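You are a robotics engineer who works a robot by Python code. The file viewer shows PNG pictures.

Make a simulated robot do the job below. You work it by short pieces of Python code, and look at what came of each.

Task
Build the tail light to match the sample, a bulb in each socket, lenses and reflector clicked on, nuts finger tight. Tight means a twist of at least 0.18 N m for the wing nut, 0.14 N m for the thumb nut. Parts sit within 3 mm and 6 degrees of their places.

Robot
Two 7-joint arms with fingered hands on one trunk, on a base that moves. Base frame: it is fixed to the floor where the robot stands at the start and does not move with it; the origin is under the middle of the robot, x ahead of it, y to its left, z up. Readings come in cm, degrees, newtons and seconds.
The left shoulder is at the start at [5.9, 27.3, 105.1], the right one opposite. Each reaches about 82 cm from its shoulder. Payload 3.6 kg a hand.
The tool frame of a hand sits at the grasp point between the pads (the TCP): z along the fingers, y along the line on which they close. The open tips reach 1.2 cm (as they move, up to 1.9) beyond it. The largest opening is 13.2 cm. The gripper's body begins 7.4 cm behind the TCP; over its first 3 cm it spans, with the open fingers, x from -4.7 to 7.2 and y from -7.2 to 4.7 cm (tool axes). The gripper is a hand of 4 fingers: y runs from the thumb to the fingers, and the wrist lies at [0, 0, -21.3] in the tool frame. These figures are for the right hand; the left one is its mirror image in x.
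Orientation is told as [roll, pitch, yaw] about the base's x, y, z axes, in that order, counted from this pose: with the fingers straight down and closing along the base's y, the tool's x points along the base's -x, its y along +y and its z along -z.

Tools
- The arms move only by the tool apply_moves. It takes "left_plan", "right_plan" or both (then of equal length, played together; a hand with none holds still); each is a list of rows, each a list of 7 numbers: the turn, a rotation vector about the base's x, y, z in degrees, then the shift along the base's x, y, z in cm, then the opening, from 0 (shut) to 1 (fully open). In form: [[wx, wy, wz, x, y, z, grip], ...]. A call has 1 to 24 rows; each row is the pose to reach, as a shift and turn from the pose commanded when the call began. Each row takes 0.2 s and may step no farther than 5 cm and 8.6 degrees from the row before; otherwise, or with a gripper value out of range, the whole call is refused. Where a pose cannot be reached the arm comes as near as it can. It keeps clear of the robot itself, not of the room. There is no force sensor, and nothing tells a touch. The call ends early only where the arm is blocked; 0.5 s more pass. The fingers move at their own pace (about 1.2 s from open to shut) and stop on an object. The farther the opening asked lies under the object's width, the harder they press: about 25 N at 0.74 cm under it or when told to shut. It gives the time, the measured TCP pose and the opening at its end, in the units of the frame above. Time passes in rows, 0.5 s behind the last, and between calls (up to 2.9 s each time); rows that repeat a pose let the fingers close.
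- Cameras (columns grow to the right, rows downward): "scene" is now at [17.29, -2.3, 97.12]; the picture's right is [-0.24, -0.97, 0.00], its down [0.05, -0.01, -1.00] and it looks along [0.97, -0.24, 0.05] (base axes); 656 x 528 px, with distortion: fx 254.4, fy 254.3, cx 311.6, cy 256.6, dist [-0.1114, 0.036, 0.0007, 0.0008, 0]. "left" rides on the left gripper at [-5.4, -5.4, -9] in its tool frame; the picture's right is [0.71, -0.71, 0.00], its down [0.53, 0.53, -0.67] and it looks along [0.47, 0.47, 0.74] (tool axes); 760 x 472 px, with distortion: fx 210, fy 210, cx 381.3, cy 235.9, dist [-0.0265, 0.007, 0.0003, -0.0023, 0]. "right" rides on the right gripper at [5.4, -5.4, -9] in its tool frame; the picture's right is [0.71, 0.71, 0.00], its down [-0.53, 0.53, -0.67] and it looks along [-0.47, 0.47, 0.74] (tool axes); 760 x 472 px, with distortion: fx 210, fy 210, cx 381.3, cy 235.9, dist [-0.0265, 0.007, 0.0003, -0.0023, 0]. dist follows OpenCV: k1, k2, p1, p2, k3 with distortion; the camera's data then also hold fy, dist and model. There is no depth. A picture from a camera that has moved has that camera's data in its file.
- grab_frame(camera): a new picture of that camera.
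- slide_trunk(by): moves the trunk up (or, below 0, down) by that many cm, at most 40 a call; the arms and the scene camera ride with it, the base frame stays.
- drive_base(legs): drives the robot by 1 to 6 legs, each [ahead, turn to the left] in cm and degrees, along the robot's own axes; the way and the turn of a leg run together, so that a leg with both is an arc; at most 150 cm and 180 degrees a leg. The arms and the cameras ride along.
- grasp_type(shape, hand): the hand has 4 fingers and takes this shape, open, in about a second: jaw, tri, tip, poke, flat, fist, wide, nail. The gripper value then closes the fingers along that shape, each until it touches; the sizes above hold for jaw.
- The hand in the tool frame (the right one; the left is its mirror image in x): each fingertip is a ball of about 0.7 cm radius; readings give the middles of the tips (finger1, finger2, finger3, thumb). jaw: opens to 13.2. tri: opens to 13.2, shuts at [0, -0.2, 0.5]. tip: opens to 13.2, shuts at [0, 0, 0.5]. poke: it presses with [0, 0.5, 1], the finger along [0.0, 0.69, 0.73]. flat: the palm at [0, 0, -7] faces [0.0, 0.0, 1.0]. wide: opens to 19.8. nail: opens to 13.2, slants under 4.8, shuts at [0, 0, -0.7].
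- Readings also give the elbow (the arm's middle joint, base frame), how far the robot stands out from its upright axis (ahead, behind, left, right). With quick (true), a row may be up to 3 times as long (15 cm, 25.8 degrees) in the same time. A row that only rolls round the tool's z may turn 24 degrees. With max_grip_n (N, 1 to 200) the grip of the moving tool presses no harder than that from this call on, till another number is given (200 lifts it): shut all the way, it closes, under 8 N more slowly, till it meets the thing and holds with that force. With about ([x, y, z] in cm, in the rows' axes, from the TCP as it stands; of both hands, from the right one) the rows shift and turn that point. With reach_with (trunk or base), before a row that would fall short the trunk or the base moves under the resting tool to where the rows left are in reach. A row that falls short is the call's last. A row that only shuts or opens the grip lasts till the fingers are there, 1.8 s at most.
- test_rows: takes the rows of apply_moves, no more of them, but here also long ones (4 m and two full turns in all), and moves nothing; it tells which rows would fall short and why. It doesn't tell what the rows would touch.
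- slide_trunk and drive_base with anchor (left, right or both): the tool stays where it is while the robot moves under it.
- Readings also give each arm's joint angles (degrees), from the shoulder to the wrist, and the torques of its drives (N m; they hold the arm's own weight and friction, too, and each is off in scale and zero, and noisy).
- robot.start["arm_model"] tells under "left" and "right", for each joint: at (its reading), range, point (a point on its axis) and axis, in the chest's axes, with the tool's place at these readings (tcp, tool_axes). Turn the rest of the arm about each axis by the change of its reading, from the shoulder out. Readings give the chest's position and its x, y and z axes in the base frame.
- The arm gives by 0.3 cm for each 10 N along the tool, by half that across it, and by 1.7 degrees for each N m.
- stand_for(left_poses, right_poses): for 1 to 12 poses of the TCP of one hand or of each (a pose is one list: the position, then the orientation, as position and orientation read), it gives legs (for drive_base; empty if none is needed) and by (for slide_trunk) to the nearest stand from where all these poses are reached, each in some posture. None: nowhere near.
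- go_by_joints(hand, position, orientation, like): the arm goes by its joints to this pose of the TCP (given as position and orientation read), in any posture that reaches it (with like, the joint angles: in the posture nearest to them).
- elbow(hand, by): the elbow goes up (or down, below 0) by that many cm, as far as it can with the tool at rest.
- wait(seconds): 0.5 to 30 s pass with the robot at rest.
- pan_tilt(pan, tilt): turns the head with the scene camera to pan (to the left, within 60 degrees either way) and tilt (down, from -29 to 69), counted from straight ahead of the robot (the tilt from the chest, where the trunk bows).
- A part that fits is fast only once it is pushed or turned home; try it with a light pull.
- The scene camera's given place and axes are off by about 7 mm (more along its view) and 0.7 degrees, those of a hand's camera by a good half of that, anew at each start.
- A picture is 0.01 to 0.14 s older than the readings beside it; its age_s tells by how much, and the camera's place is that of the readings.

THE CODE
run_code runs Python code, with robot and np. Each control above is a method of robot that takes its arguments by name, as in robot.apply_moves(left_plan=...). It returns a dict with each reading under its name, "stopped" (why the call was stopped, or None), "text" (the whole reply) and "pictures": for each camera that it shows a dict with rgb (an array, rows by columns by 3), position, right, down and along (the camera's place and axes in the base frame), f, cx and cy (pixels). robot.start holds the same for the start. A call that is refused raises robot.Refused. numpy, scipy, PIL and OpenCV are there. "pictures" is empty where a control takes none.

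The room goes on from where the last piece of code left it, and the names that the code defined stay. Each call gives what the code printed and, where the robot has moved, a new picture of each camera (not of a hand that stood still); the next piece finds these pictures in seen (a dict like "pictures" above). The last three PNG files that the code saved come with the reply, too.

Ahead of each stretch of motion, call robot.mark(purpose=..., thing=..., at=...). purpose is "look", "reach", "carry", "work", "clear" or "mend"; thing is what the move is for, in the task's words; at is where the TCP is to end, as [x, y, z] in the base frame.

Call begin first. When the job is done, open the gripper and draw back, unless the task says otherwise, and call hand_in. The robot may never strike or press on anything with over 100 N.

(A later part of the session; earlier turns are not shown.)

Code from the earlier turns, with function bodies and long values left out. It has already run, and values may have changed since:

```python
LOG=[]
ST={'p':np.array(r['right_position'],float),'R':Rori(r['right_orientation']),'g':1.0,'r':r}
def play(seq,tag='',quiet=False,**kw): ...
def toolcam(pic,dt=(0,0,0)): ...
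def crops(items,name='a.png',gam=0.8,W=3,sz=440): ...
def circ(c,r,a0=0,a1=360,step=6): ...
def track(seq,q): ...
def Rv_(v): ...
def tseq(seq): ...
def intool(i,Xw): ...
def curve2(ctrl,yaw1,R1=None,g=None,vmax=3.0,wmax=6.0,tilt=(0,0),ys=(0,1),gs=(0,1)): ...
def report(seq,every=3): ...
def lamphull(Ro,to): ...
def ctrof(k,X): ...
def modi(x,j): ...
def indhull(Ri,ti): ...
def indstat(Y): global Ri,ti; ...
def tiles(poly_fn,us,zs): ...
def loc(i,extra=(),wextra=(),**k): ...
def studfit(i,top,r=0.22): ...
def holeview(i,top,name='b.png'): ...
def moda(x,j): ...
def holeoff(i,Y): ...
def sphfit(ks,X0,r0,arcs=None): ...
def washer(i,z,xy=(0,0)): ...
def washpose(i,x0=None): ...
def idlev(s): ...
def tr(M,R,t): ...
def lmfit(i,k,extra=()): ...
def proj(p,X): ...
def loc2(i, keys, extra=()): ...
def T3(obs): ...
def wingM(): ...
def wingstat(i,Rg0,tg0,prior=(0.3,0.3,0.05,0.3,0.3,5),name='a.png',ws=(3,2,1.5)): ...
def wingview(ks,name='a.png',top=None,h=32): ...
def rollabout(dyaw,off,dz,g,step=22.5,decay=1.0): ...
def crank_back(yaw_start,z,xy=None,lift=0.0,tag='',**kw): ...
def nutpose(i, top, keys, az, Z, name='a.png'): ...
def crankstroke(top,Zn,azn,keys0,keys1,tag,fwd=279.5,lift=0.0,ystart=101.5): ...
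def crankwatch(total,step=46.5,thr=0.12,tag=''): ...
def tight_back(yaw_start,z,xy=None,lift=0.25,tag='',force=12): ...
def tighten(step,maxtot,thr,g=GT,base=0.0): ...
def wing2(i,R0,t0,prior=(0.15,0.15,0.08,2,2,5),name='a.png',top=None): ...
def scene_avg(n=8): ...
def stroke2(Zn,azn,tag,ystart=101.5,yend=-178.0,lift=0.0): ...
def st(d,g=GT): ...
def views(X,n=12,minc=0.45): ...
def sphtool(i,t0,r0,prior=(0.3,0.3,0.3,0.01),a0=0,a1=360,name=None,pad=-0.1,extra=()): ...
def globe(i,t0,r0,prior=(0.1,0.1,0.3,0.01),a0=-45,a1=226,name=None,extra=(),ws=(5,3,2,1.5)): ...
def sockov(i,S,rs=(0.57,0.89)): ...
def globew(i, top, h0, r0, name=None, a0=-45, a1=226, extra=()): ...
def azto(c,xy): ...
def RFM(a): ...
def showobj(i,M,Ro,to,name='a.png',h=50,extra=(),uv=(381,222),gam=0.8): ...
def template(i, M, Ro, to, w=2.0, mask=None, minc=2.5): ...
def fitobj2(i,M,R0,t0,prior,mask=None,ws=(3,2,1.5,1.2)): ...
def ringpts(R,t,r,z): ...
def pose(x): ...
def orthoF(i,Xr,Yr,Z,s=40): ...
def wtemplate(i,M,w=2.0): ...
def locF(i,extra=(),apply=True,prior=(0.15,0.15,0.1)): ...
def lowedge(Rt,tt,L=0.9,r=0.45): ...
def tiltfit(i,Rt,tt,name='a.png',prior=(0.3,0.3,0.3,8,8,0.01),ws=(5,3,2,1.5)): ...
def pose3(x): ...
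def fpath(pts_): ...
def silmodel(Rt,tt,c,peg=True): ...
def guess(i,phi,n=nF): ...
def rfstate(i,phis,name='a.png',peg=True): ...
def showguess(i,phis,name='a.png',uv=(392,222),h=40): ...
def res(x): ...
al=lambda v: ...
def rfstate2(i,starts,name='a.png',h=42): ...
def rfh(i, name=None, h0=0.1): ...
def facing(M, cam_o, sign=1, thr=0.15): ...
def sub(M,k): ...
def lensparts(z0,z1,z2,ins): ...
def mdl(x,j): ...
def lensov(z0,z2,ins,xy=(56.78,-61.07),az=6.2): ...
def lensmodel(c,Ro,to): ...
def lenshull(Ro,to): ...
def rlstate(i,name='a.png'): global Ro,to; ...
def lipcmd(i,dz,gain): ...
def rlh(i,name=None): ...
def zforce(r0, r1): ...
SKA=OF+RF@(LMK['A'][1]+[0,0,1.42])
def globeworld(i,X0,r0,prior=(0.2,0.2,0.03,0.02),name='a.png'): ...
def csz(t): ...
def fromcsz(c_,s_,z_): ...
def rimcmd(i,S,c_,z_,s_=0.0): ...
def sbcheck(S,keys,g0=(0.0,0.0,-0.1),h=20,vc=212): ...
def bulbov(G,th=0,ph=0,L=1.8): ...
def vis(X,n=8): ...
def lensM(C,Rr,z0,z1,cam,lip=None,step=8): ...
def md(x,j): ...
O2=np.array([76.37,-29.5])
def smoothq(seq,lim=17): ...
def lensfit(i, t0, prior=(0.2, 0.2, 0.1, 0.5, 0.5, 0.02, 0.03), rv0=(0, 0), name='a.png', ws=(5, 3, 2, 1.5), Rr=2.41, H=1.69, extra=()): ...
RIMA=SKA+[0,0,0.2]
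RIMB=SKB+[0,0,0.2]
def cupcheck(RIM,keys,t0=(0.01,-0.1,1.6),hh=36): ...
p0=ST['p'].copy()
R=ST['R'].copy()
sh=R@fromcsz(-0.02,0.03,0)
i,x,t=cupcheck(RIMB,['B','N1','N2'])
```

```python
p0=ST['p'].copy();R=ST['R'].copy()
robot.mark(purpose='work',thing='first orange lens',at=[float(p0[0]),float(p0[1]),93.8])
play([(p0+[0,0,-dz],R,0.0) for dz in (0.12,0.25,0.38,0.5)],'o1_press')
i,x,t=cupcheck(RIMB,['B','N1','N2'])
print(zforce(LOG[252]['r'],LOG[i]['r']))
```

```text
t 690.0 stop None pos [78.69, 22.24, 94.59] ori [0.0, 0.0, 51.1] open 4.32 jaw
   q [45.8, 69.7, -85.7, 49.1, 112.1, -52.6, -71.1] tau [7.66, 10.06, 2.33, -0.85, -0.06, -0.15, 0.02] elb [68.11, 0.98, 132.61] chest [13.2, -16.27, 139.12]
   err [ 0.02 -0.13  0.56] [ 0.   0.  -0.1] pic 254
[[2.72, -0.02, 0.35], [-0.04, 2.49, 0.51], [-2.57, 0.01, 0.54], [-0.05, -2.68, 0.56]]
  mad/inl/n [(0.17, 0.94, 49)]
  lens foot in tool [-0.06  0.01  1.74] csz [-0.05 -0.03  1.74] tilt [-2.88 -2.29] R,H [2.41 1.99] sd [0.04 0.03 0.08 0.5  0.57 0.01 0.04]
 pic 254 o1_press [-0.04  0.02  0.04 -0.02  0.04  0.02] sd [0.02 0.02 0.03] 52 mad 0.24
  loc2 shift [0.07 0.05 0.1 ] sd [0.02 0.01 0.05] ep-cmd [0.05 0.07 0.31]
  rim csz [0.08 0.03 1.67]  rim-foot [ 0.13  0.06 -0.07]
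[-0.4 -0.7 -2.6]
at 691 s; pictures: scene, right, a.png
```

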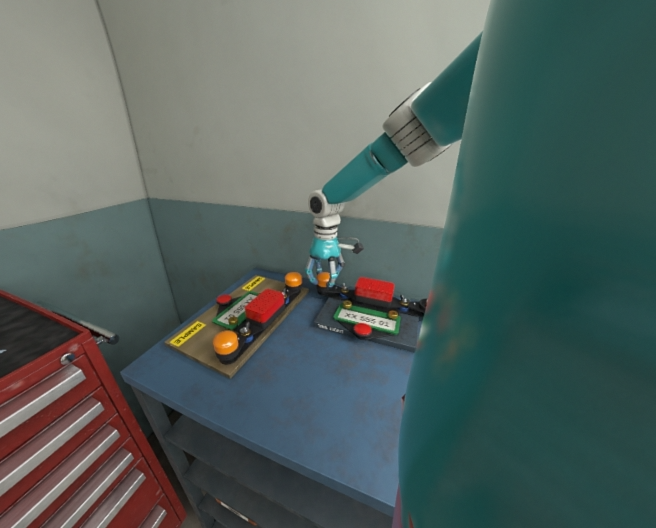

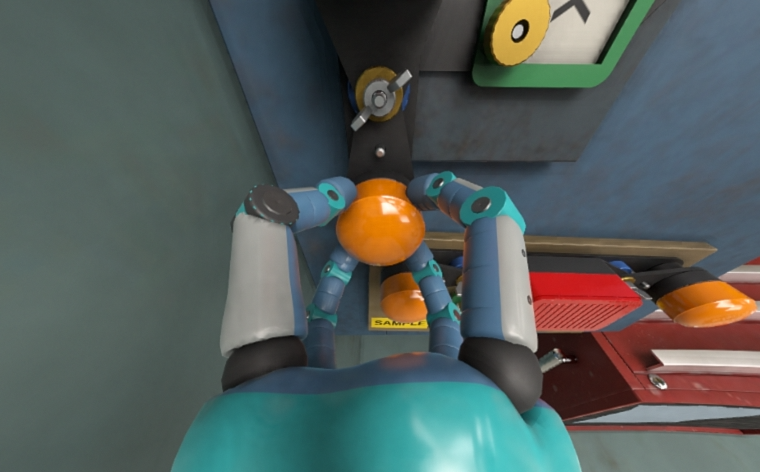

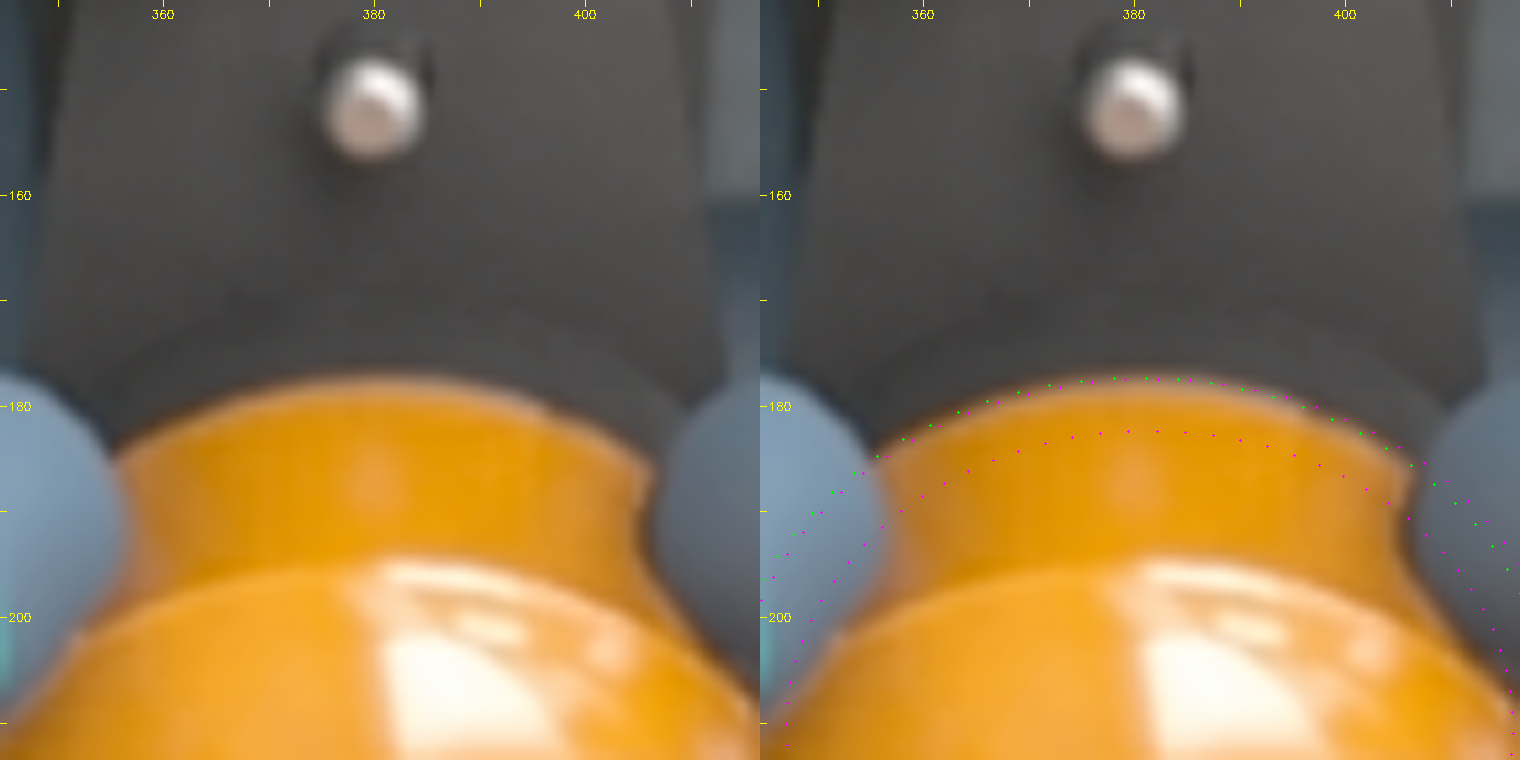

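```python
p0=ST['p'].copy();R=ST['R'].copy()
play([(p0+[0,0,-dz],R,0.0) for dz in (0.15,0.3,0.45,0.6)],'o1_press2')
i=len(LOG)-1;print(ST['r']['right_fingertips'])
print(zforce(LOG[252]['r'],LOG[i]['r']))
crops([(LOG[k],(381,178),36) for k in (253,254,i)],'a.png',W=3,sz=520,gam=0.65)
for k in (253,254,i):
    im=LOG[k]['rgb'][168:186,379:383].astype(float).mean(1);print(k,im[:,0].round().astype(int),'\n   ',im[:,2].round().astype(int))
```

```text
t 694.7 stop None pos [78.77, 22.38, 94.11] ori [0.0, 0.0, 51.1] open 4.51 jaw
   q [45.4, 68.5, -85.2, 47.2, 112.4, -52.8, -72.1] tau [6.45, 8.23, 1.81, -1.47, -0.19, 0.24, -0.08] elb [67.4, 1.17, 131.92] chest [13.11, -16.24, 139.06]
   err [0.1  0.01 0.68] [ 0.   0.  -0.1] pic 255
[[2.73, 0.04, 0.42], [-0.05, 2.59, 0.49], [-2.63, 0.0, 0.45], [0.1, -2.85, 0.47]]
[ 1.3  0.8 -7.5]
253 [ 33  34  36  36  36  42  71  79  45  56 122 184 200 206 206 208 209 209] 
    [32 33 34 35 34 39 67 73 28  8 24 37 27 26 28 28 25 19]
254 [ 36  34  34  34  35  36  37  38  44  80 145 185 199 204 208 210 215 218] 
    [34 32 33 33 34 34 36 34 31 41 56 42 17  5  4  6 12 17]
255 [ 32  32  31  32  33  33  33  35  36  37  38  52 106 160 192 201 202 205] 
    [31 30 29 30 31 31 32 33 34 36 34 36 53 51 29 10  2  5]
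at 695 s; pictures: scene, right, a.png
```

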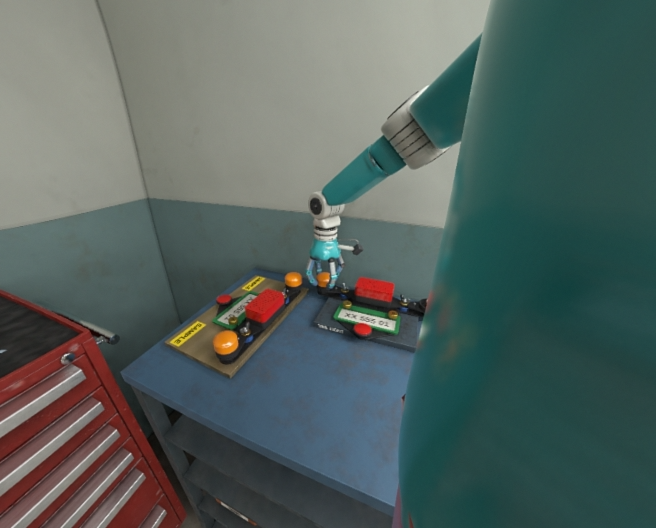

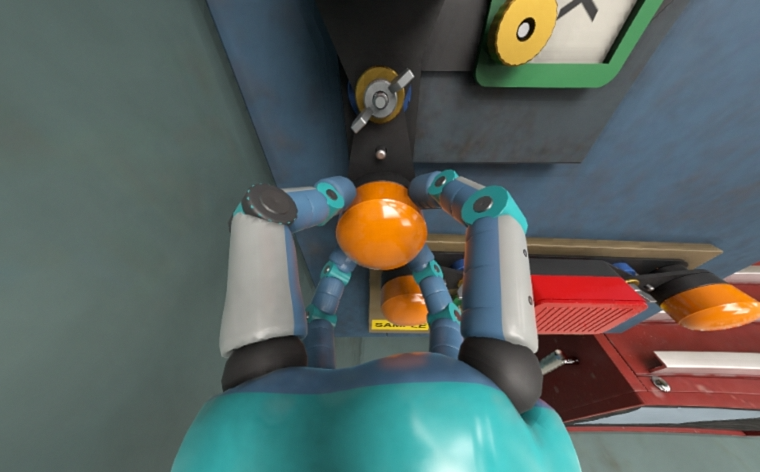

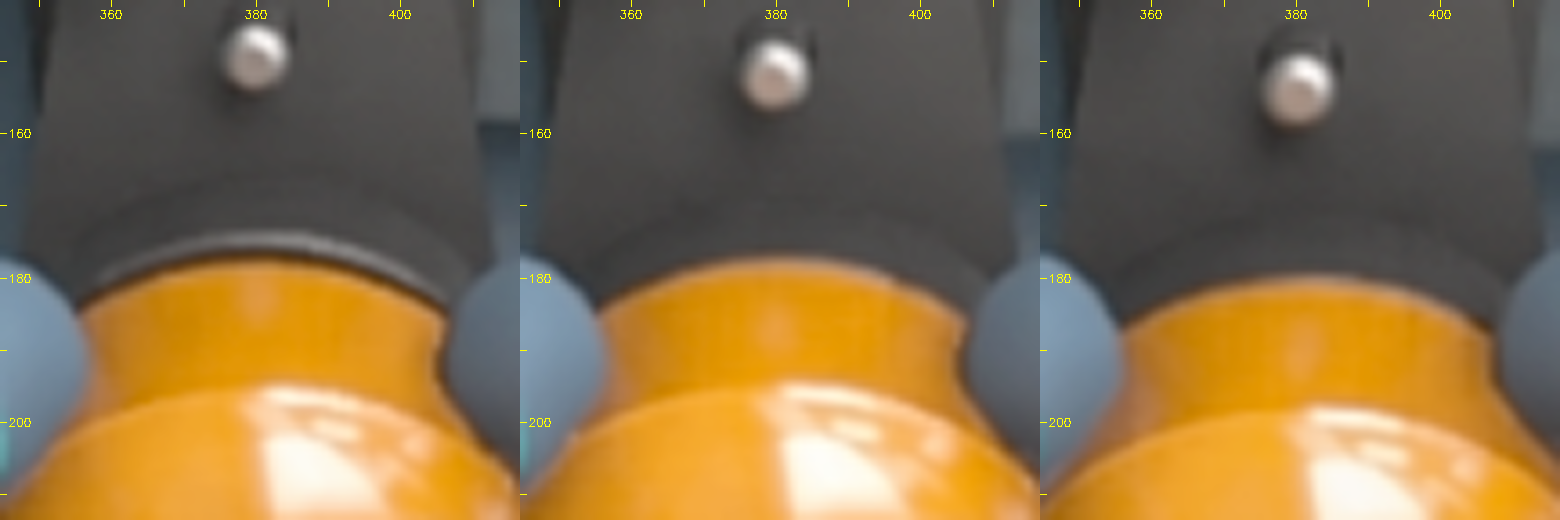

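```python
p0=ST['p'].copy();R=ST['R'].copy()
play([(p0+[0,0,dz],R,0.0) for dz in (0.25,0.45,0.6,0.75)],'o1_pull')
i=len(LOG)-1;print(ST['r']['right_fingertips'])
print(zforce(LOG[252]['r'],LOG[i]['r']))
crops([(LOG[k],(381,178),36) for k in (254,255,i)],'a.png',W=3,sz=520,gam=0.65)
for k in (254,255,i):
    im=LOG[k]['rgb'][168:186,379:383].astype(float).mean(1);print(k,im[:,0].round().astype(int),'\n   ',im[:,2].round().astype(int))
```

```text
t 699.5 stop None pos [78.59, 22.34, 94.32] ori [-0.1, 0.1, 51.1] open 4.05 jaw
   q [45.6, 69.2, -85.3, 48.5, 111.9, -52.8, -71.3] tau [8.59, 11.64, 2.47, -1.42, -0.21, -0.45, 0.02] elb [67.98, 1.22, 132.46] chest [13.27, -16.29, 139.06]
   err [-0.08 -0.03  0.14] [-0.14 -0.02 -0.1 ] pic 256
[[2.41, -0.01, 0.4], [-0.05, 2.42, 0.53], [-2.53, 0.03, 0.38], [0.08, -2.53, 0.44]]
[-0.1 -2.2  1.8]
254 [ 36  34  34  34  35  36  37  38  44  80 145 185 199 204 208 210 215 218] 
    [34 32 33 33 34 34 36 34 31 41 56 42 17  5  4  6 12 17]
255 [ 32  32  31  32  33  33  33  35  36  37  38  52 106 160 192 201 202 205] 
    [31 30 29 30 31 31 32 33 34 36 34 36 53 51 29 10  2  5]
256 [ 34  34  33  33  32  32  32  33  35  36  36  38  55 111 164 183 190 196] 
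    [32 32 31 30 30 30 30 32 33 34 34 29 26 40 38 16  3  1]
at 699 s; pictures: scene, right, a.png
```

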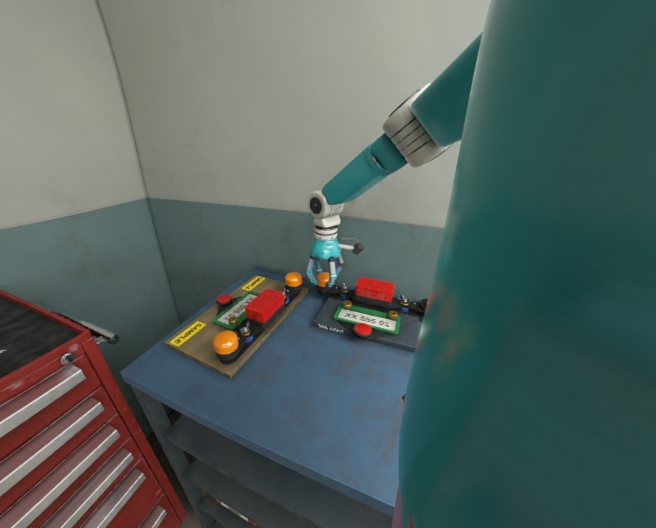

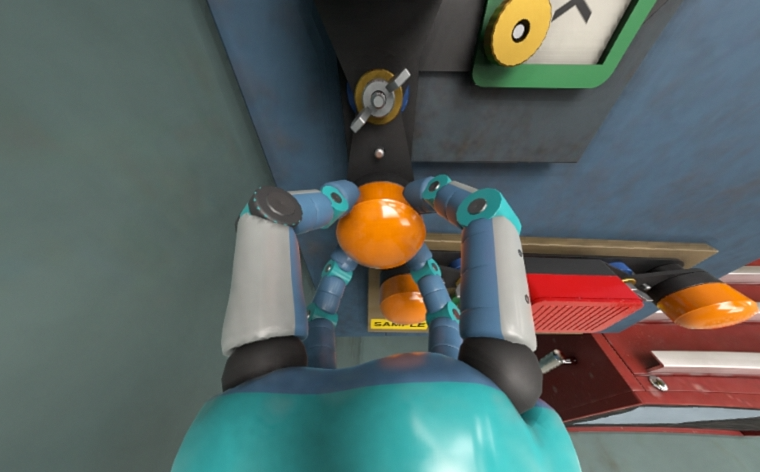

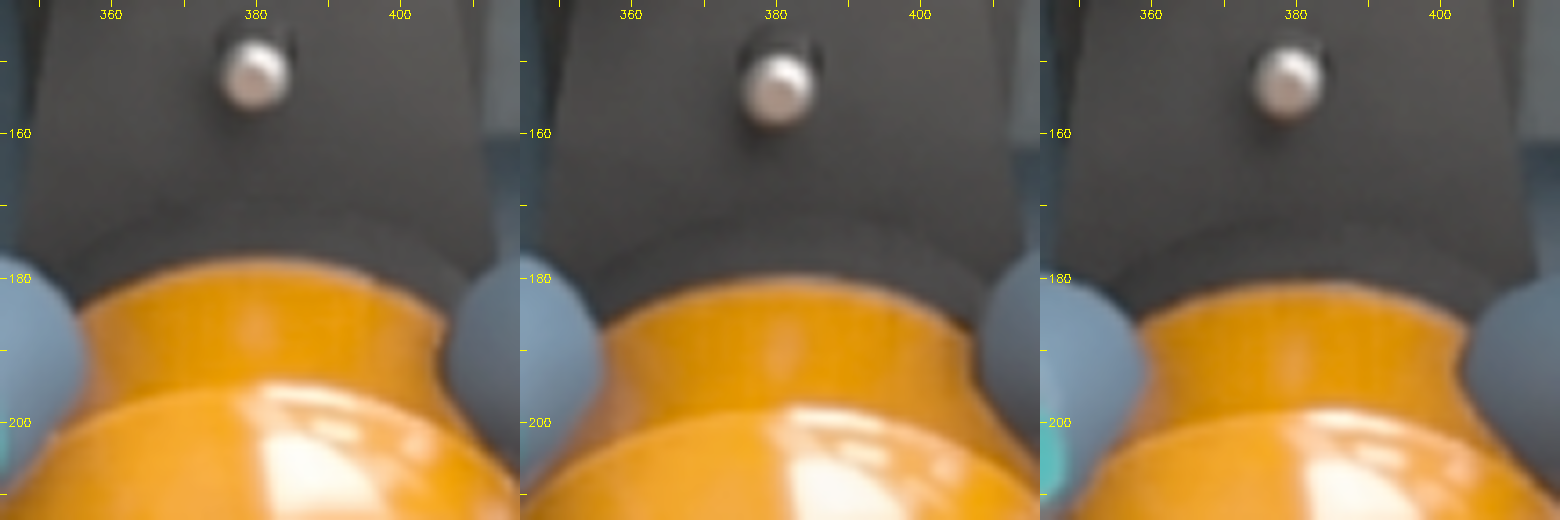

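```python
p0=ST['p'].copy();R=ST['R'].copy()
robot.mark(purpose='clear',thing='first orange lens',at=[float(p0[0]),float(p0[1]),97.2])
play([(p0+[0,0,dz],R,g_) for dz,g_ in [(-0.15,.46),(-0.15,.46),(0.5,.46),(1.7,.46),(3.0,.46)]],'o1_rel')
i=len(LOG)-1;print(ST['r']['right_fingertips'])
hull=np.vstack([circ(intool(i,RIMB)+[0,0,z],r_,0,360,15)[0] for z,r_ in [(-2.2,1.5),(-1.75,2.55),(0.05,2.55)]])
loc2(i,['B','N1','N2'],extra=[hull]);t=intool(i,RIMB)
x=lensfit(i,t,prior=(0.1,0.1,0.1,2,2,0.005,0.01),H=1.70,extra=[circ(t,2.41,0,360,4)[0]]);print(csz(t-x[:3]))
```

```text
t 700.9 stop None pos [78.71, 22.13, 97.36] ori [-0.1, 0.0, 51.1] open 5.97 jaw
   q [47.6, 74.4, -85.0, 55.5, 109.9, -54.4, -67.9] tau [9.26, 10.45, 3.57, -1.67, 0.05, -0.12, -0.07] elb [68.96, -0.12, 134.99] chest [13.29, -16.32, 139.07]
   err [ 0.04 -0.24  0.18] [-0.06 -0.08 -0.1 ] pic 257
[[3.58, 0.0, 0.44], [-0.07, 3.71, 0.52], [-3.61, 0.04, 0.44], [0.03, -3.74, 0.51]]
 pic 257 o1_rel [-0.02 -0.04 -0.01 -0.05 -0.    0.03] sd [0.02 0.02 0.04] 53 mad 0.19
  loc2 shift [-0.05  0.04 -0.17] sd [0.02 0.01 0.06] ep-cmd [-0.04 -0.05 -0.18]
  mad/inl/n [(0.15, 0.93, 89)]
  lens foot in tool [-0.12  0.2   4.71] csz [-0.22  0.06  4.71] tilt [-1.83 -1.03] R,H [2.41 1.91] sd [0.02 0.03 0.07 0.38 0.36 0.01 0.04]
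[ 0.19 -0.13 -0.38]
at 701 s; pictures: scene, right, a.png
```

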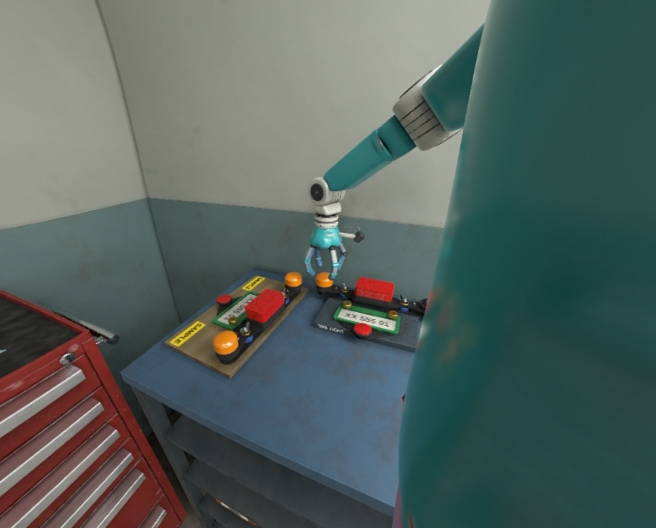

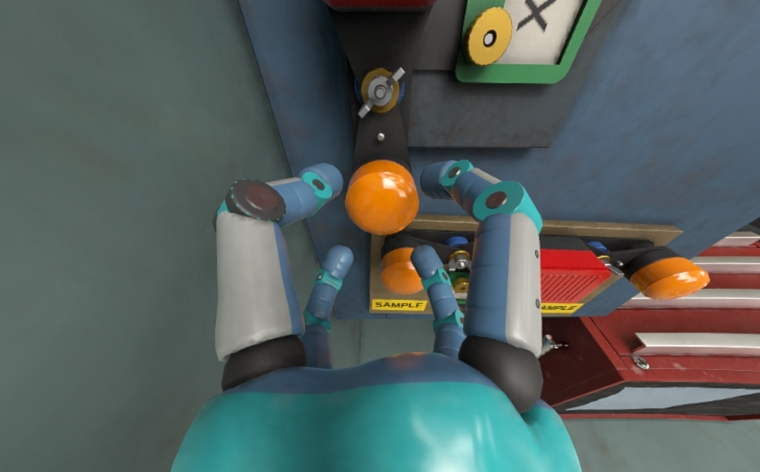

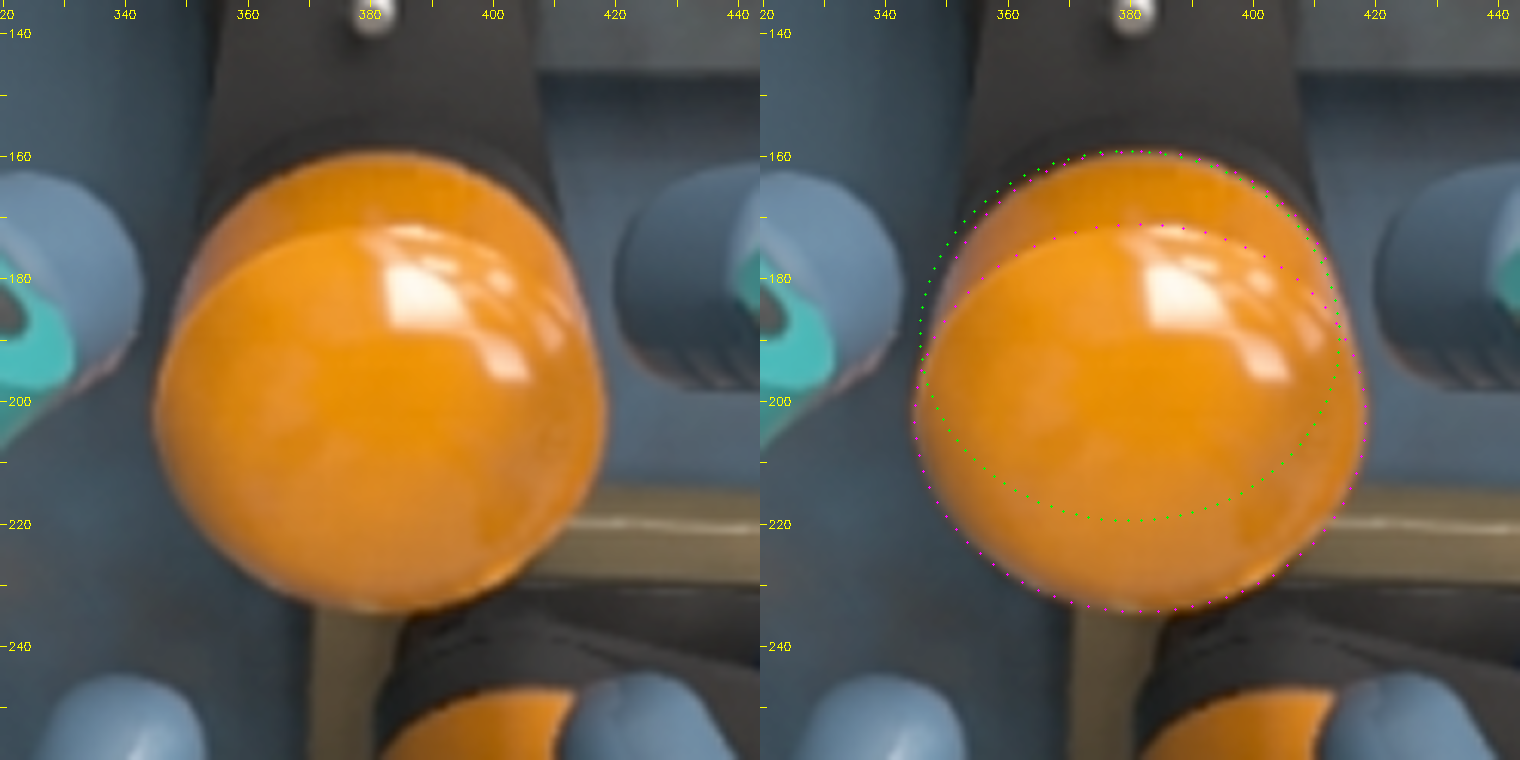

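```python
p0=ST['p'].copy();pe=np.r_[O2[0]-0.03,O2[1],93.0]
seq=curve2([(p0[0],p0[1],99.5),(61,10,100),(57,-14,100),(60,pe[1],99),(pe[0],pe[1],97.5),pe],0,g=0.46,vmax=3.9)
seq=smoothq(seq,19);report(seq);print(np.array([s[0] for s in seq]).round(1))
if tseq(seq) is True:
    robot.mark(purpose='reach',thing='second orange lens',at=[76.35,-29.5,90.6])
    play(seq,'o2_hover')
    i=len(LOG)-1
    x=lensfit(i,intool(i,np.r_[O2,89.1]),prior=(0.3,0.3,0.1,0.3,0.3,0.02,0.05))
    print(LOG[i]['ep']+LOG[i]['eR']@x[:3],LOG[i]['ep']-LOG[i]['cp0'])
```

```text
rows 19 test True maxstep [ 4.  6.  4. 14. 19.  4. 17.] wall [43.1 46.9] ikerr 0.01
[[  48.   77.  -86.   63.  108.  -53.  -63.    0.   70.   -1.  136.]
 [  47.   93.  -92.   98.   92.  -43.  -39.    0.   72.   -7.  142.]
 [  41.  103.  -96.  120.   70.  -35.  -17.    0.   72.  -12.  145.]
 [  29.  110. -103.  133.   37.  -27.    8.    0.   72.  -15.  147.]
 [  19.  112. -114.  132.  -14.  -21.   47.    0.   72.  -16.  148.]
 [   9.  107. -120.  117.  -68.  -22.   98.    0.   72.  -17.  146.]
 [   4.   96. -120.   94.  -96.  -26.  131.    0.   73.  -17.  140.]]
[[ 77.5  21.4  98. ]
 [ 75.   18.8  98.6]
 [ 72.7  16.   99. ]
 [ 70.6  12.9  99.2]
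 [ 68.7   9.7  99.4]
 [ 67.1   6.4  99.5]
 [ 65.7   3.   99.5]
 [ 64.6  -0.5  99.5]
 [ 63.8  -4.1  99.5]
 [ 63.3  -7.8  99.4]
 [ 63.2 -11.5  99.3]
 [ 63.4 -15.   99.1]
 [ 64.1 -18.3  98.8]
 [ 65.3 -21.3  98.4]
 [ 67.  -24.1  98. ]
 [ 69.4 -26.7  97.3]
 [ 72.4 -28.5  96.2]
 [ 75.5 -29.4  94.6]
 [ 76.3 -29.5  93. ]]
t 705.1 stop None pos [76.38, -29.63, 93.14] ori [0.0, 0.1, 51.1] open 5.98 jaw
   q [5.7, 96.3, -122.3, 94.1, -96.2, -26.8, 132.0] tau [-2.53, 13.86, -2.38, -0.2, 0.08, 0.05, -0.06] elb [72.69, -16.51, 140.21] chest [13.24, -16.21, 139.21]
   err [ 0.04 -0.13  0.14] [-0.08  0.06 -0.1 ] pic 258
  mad/inl/n [(0.14, 0.98, 88)]
  lens foot in tool [-0.01 -0.03  3.89] csz [ 0.01 -0.02  3.89] tilt [-1.47 -1.46] R,H [2.38 1.82] sd [0.06 0.06 0.13 0.35 0.35 0.03 0.04]
[ 76.39 -29.52  89.05] [ 0.03 -0.01 -0.05]
at 705 s; pictures: scene, right, a.png
```

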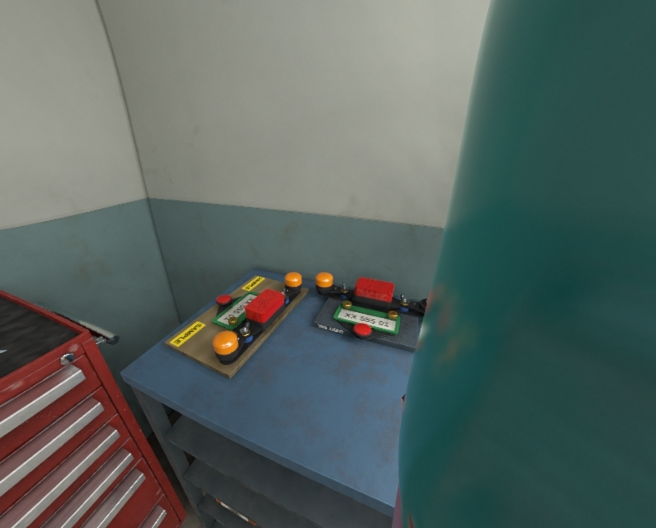

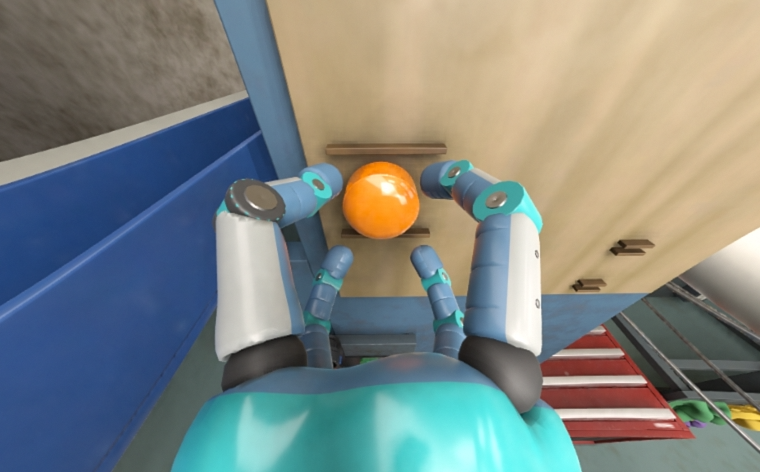

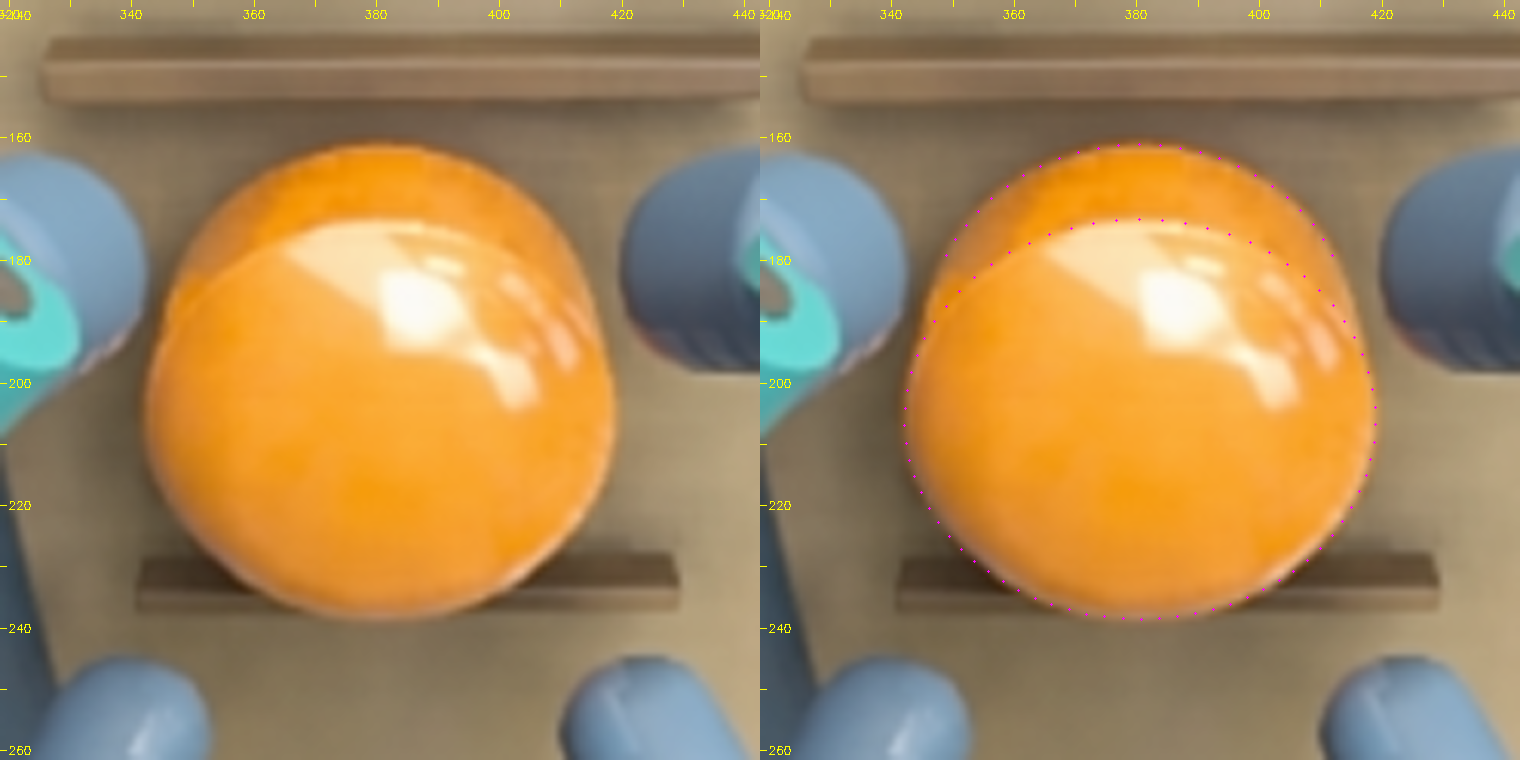

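```python
p0=ST['p'].copy();R=ST['R'].copy()
p1=p0+[0,0,-2.38];d=p1-p0
play([(p0+d*b,R,g_) for b,g_ in [(0.2,.46),(0.55,.46),(0.85,.43),(1,.43)]]+[(p1,R,0.43),(p1,R,0.0),(p1,R,0.0),(p1,R,0.0)],'o2_grip',max_grip_n=5)
i=len(LOG)-1;print(ST['r']['right_fingertips'])
x=lensfit(i,(0,0,1.55))
p0=ST['p'].copy()
for xv,yv in ((54,-12),(57,-12),(60,-12)):
    pe=np.array([SKA[0],SKA[1],96.9])
    seq=curve2([(p0[0],p0[1],96.5),(p0[0]-8,p0[1],99),(xv,-24,100),(xv,-6,100.5),(pe[0]-10,pe[1]+2.5,100.5),(pe[0],pe[1],99.5),pe],0,vmax=3.6)
    seq=[(p0+[0,0,0.5],R,0.0)]+seq+[(np.array([SKA[0],SKA[1],z]),R,0.0) for z in (96.1,95.6)]
    T=track(seq,ST['r']['right_joint angles'])
    print(xv,len(seq),np.abs(np.diff(T[:,:7],axis=0)).max(0).round(),T[-1].round(),'minq6',np.abs(T[:,5]).min().round(),'minx',min(s[0][0] for s in seq).round(1),len(smoothq(seq,19)))
```

```text
t 707.5 stop None pos [76.26, -29.63, 90.93] ori [-0.1, 0.0, 51.1] open 4.48 jaw
   q [4.6, 92.1, -121.3, 90.4, -93.7, -26.9, 131.6] tau [-2.19, 13.07, -2.71, -0.73, 0.01, -0.01, -0.01] elb [72.92, -16.7, 137.81] chest [13.24, -16.22, 139.21]
   err [-0.08 -0.13  0.31] [-0.06 -0.08 -0.1 ] pic 259
[[2.78, 0.0, 0.47], [-0.02, 2.84, 0.46], [-2.78, 0.06, 0.58], [-0.06, -2.72, 0.52]]
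  mad/inl/n [(0.1, 0.98, 49)]
  lens foot in tool [0.   0.02 1.51] csz [-0.01  0.01  1.51] tilt [-0.98 -0.72] R,H [2.41 1.71] sd [0.04 0.04 0.07 0.44 0.44 0.02 0.02]
54 18 [ 4.  6.  5.  9. 20.  2. 20.] [ 25. 102. -99.  89. 132. -20. -91.   0.  73. -13. 143.] minq6 19.0 minx 62.3 19
57 18 [ 4.  6.  6.  9. 21.  2. 20.] [ 21. 102. -94.  89. 130. -21. -90.   0.  73. -13. 143.] minq6 18.0 minx 64.0 19
60 17 [ 4.  6.  8.  9. 24.  2. 21.] [ 15. 102. -88.  89. 128. -21. -88.   0.  73. -14. 143.] minq6 16.0 minx 65.6 19
at 708 s; pictures: scene, right, a.png
```

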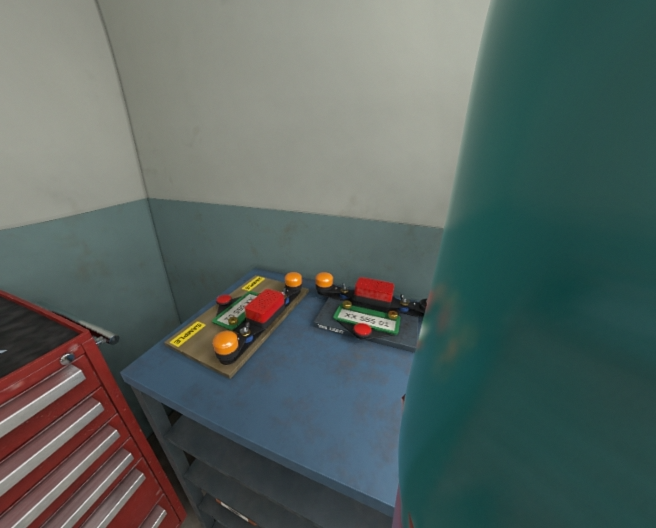

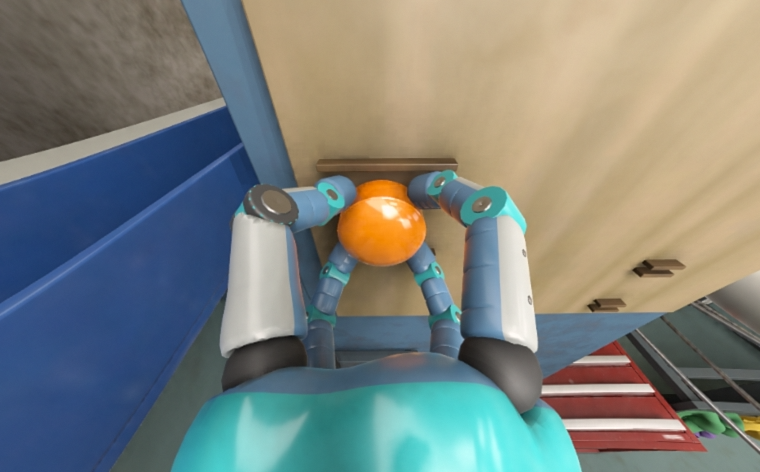

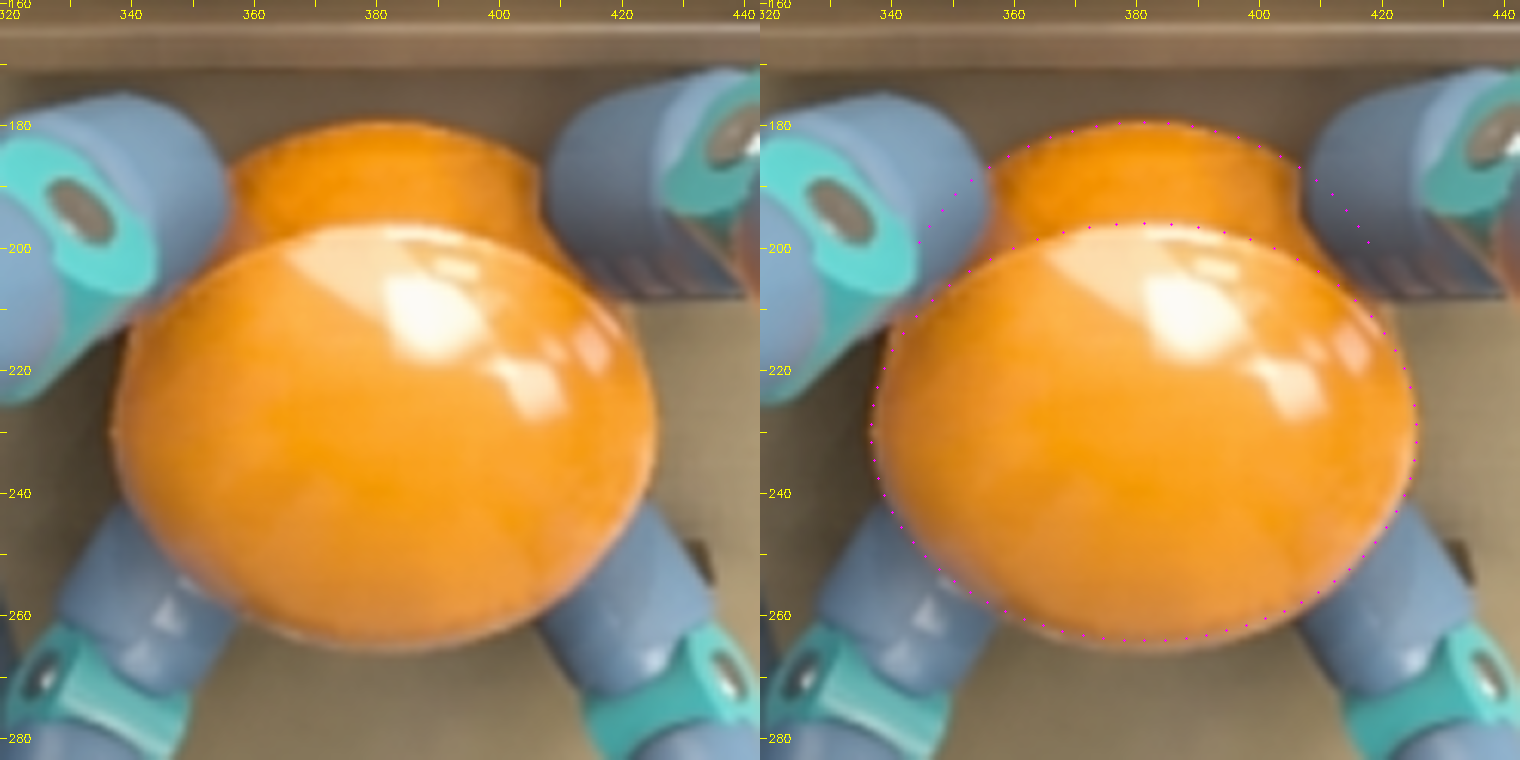

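```python
xv=59;pe=np.array([SKA[0]-0.03,SKA[1],96.9])
seq=curve2([(p0[0],p0[1],96.5),(p0[0]-8,p0[1],99),(xv,-24,100),(xv,-6,100.5),(pe[0]-10,pe[1]+2.5,100.5),(pe[0],pe[1],99.5),pe],0,vmax=3.6)
seq=[(p0+[0,0,0.5],R,0.0)]+seq+[(np.array([pe[0],pe[1],z]),R,0.0) for z in (96.0,95.4)]
seq=smoothq(seq,19);report(seq);print(np.array([s[0] for s in seq]).round(1))
if tseq(seq) is True:
    robot.mark(purpose='carry',thing='second orange lens',at=[81.78,-5.42,94.15])
    play(seq,'o2_over')
    i,x,t=cupcheck(RIMA,['A','N1','N2'],t0=(0,0.02,1.52))
```

```text
rows 19 test True maxstep [ 4.  5.  6.  9. 18.  2. 18.] wall [44.4 48.2] ikerr 0.01
[[   5.   92. -121.   91.  -94.  -27.  131.    0.   73.  -16.  138.]
 [   7.  104. -121.  110.  -79.  -23.  110.    0.   72.  -17.  144.]
 [  16.  112. -118.  128.  -33.  -19.   63.    0.   71.  -17.  148.]
 [  18.  114. -102.  130.   22.  -18.   16.    0.   71.  -16.  149.]
 [  18.  113.  -90.  118.   77.  -17.  -34.    0.   71.  -15.  149.]
 [  19.  106.  -90.   94.  124.  -22.  -83.    0.   72.  -14.  145.]
 [  17.  101.  -90.   88.  129.  -21.  -88.    0.   73.  -14.  143.]]
[[ 76.3 -29.5  91.1]
 [ 76.  -29.5  92.2]
 [ 74.2 -29.1  94.7]
 [ 71.6 -28.   96.5]
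 [ 69.1 -26.1  97.7]
 [ 67.1 -23.7  98.5]
 [ 65.8 -21.   99.1]
 [ 65.2 -18.2  99.5]
 [ 65.2 -15.5  99.7]
 [ 65.9 -12.9  99.9]
 [ 67.4 -10.5 100. ]
 [ 69.3  -8.5  99.9]
 [ 71.7  -6.9  99.8]
 [ 74.6  -5.8  99.5]
 [ 77.8  -5.2  98.9]
 [ 80.8  -5.3  98. ]
 [ 81.8  -5.4  96.8]
 [ 81.8  -5.4  96. ]
 [ 81.8  -5.4  95.4]]
t 711.8 stop None pos [81.82, -5.55, 95.63] ori [-0.1, 0.1, 51.1] open 4.39 jaw
   q [15.3, 102.1, -88.1, 88.9, 128.9, -21.5, -88.6] tau [1.62, 13.71, 1.88, -1.68, -0.03, 0.01, -0.02] elb [72.72, -13.67, 143.18] chest [13.22, -16.17, 139.18]
   err [ 0.07 -0.13  0.23] [-0.14 -0.02 -0.1 ] pic 260
[[2.78, 0.0, 0.47], [-0.02, 2.84, 0.46], [-2.78, 0.06, 0.58], [-0.06, -2.72, 0.52]]
  mad/inl/n [(0.09, 0.94, 48)]
  lens foot in tool [ 0.03 -0.04  1.52] csz [ 0.05 -0.01  1.52] tilt [ 0.21 -0.02] R,H [2.41 1.7 ] sd [0.02 0.02 0.03 0.38 0.4  0.01 0.01]
 pic 260 o2_over [ 0.    0.01  0.03  0.05  0.01 -0.01] sd [0.06 0.07 0.06] 6 mad 0.46
  loc2 shift [-0.02  0.01 -0.03] sd [0.01 0.02 0.04] ep-cmd [ 0.04 -0.01 -0.02]
  rim csz [-0.01  0.01  2.75]  rim-foot [-0.06  0.02  1.23]
at 712 s; pictures: scene, right, a.png
```

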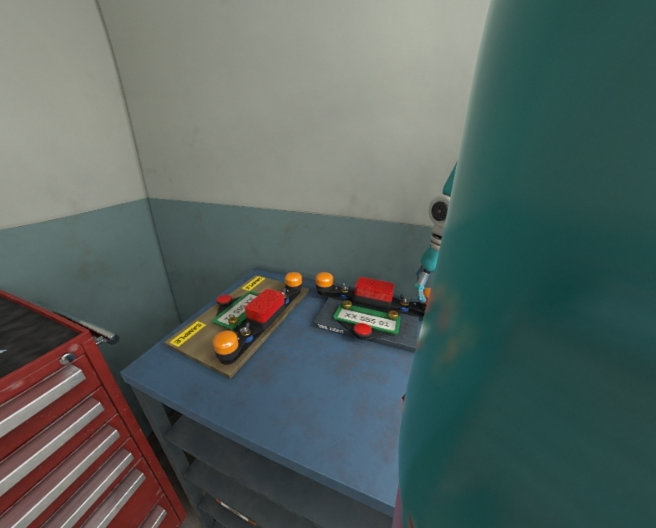

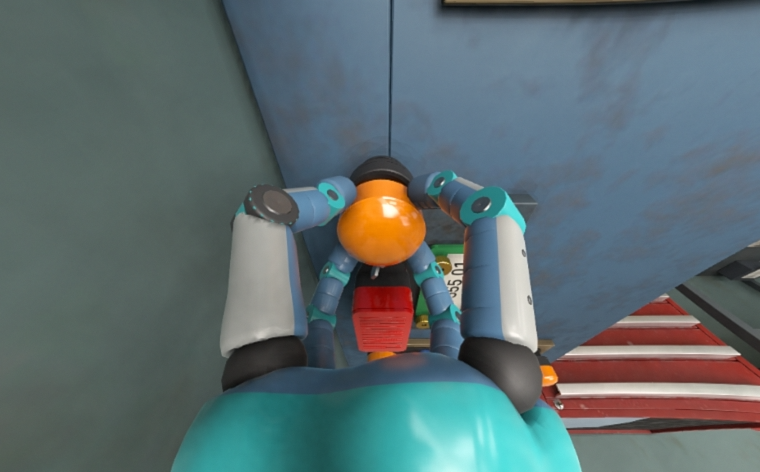

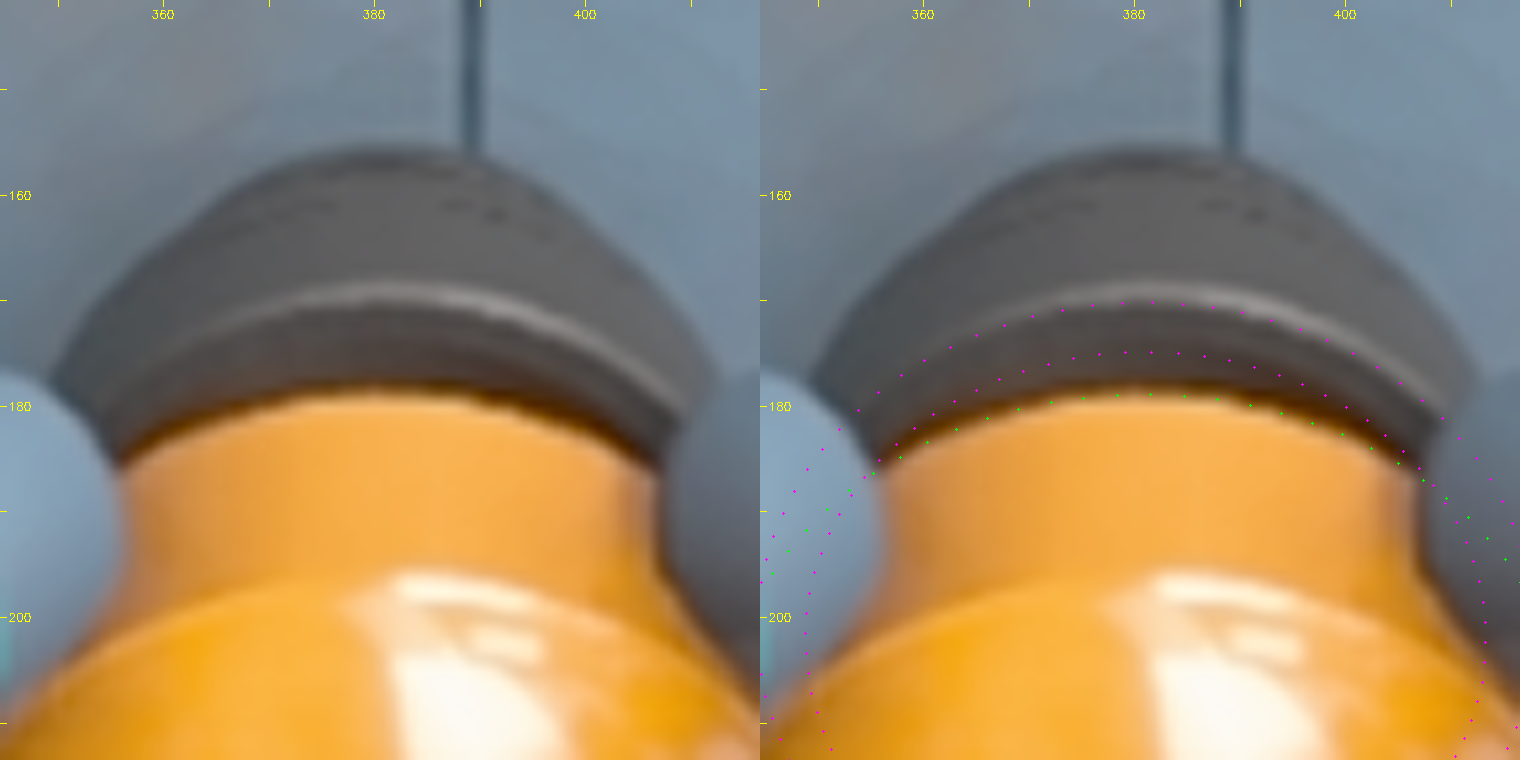

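```python
p0=ST['p'].copy();R=ST['R'].copy()
sh=R@fromcsz(-0.04,0.01,0)
play([(p0+sh+[0,0,-dz],R,0.0) for dz in (0.25,0.5)],'o2_near')
i,x,t=cupcheck(RIMA,['A','N1','N2'],t0=(0.03,-0.04,1.52))
for k in (252,i):
    im=LOG[k]['rgb'][168:186,379:383].astype(float).mean(1);print(k,im[:,0].round().astype(int))
```

```text
t 712.7 stop None pos [81.71, -5.6, 95.14] ori [-0.2, 0.1, 51.0] open 4.39 jaw
   q [15.1, 101.4, -88.0, 88.4, 128.6, -21.2, -88.3] tau [2.49, 13.68, 1.41, -1.23, -0.06, -0.05, 0.02] elb [72.46, -13.82, 142.81] chest [13.23, -16.2, 139.18]
   err [-0.03 -0.22  0.24] [-0.2  -0.09 -0.2 ] pic 261
[[2.78, 0.0, 0.47], [-0.02, 2.84, 0.46], [-2.78, 0.06, 0.58], [-0.06, -2.72, 0.52]]
  mad/inl/n [(0.08, 0.94, 48)]
  lens foot in tool [ 0.03 -0.04  1.51] csz [ 0.05 -0.01  1.51] tilt [ 0.21 -0.02] R,H [2.41 1.69] sd [0.02 0.02 0.04 0.37 0.4  0.01 0.02]
 pic 261 o2_near [-0.    0.02  0.04  0.07  0.02 -0.01] sd [0.07 0.07 0.06] 3 mad 0.22
  loc2 shift [-0.01  0.01 -0.07] sd [0.01 0.02 0.03] ep-cmd [ 0.04 -0.06  0.  ]
  rim csz [-0.02 -0.01  2.27]  rim-foot [-0.07 -0.    0.76]
252 [ 34  34  42  74  78  45  32  34  39  68 142 200 210 213 213 215 216 215]
261 [ 58  58  58  58  72  99  67  43  44  47  66 142 230 244 244 244 245 244]
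at 713 s; pictures: scene, right, a.png
```

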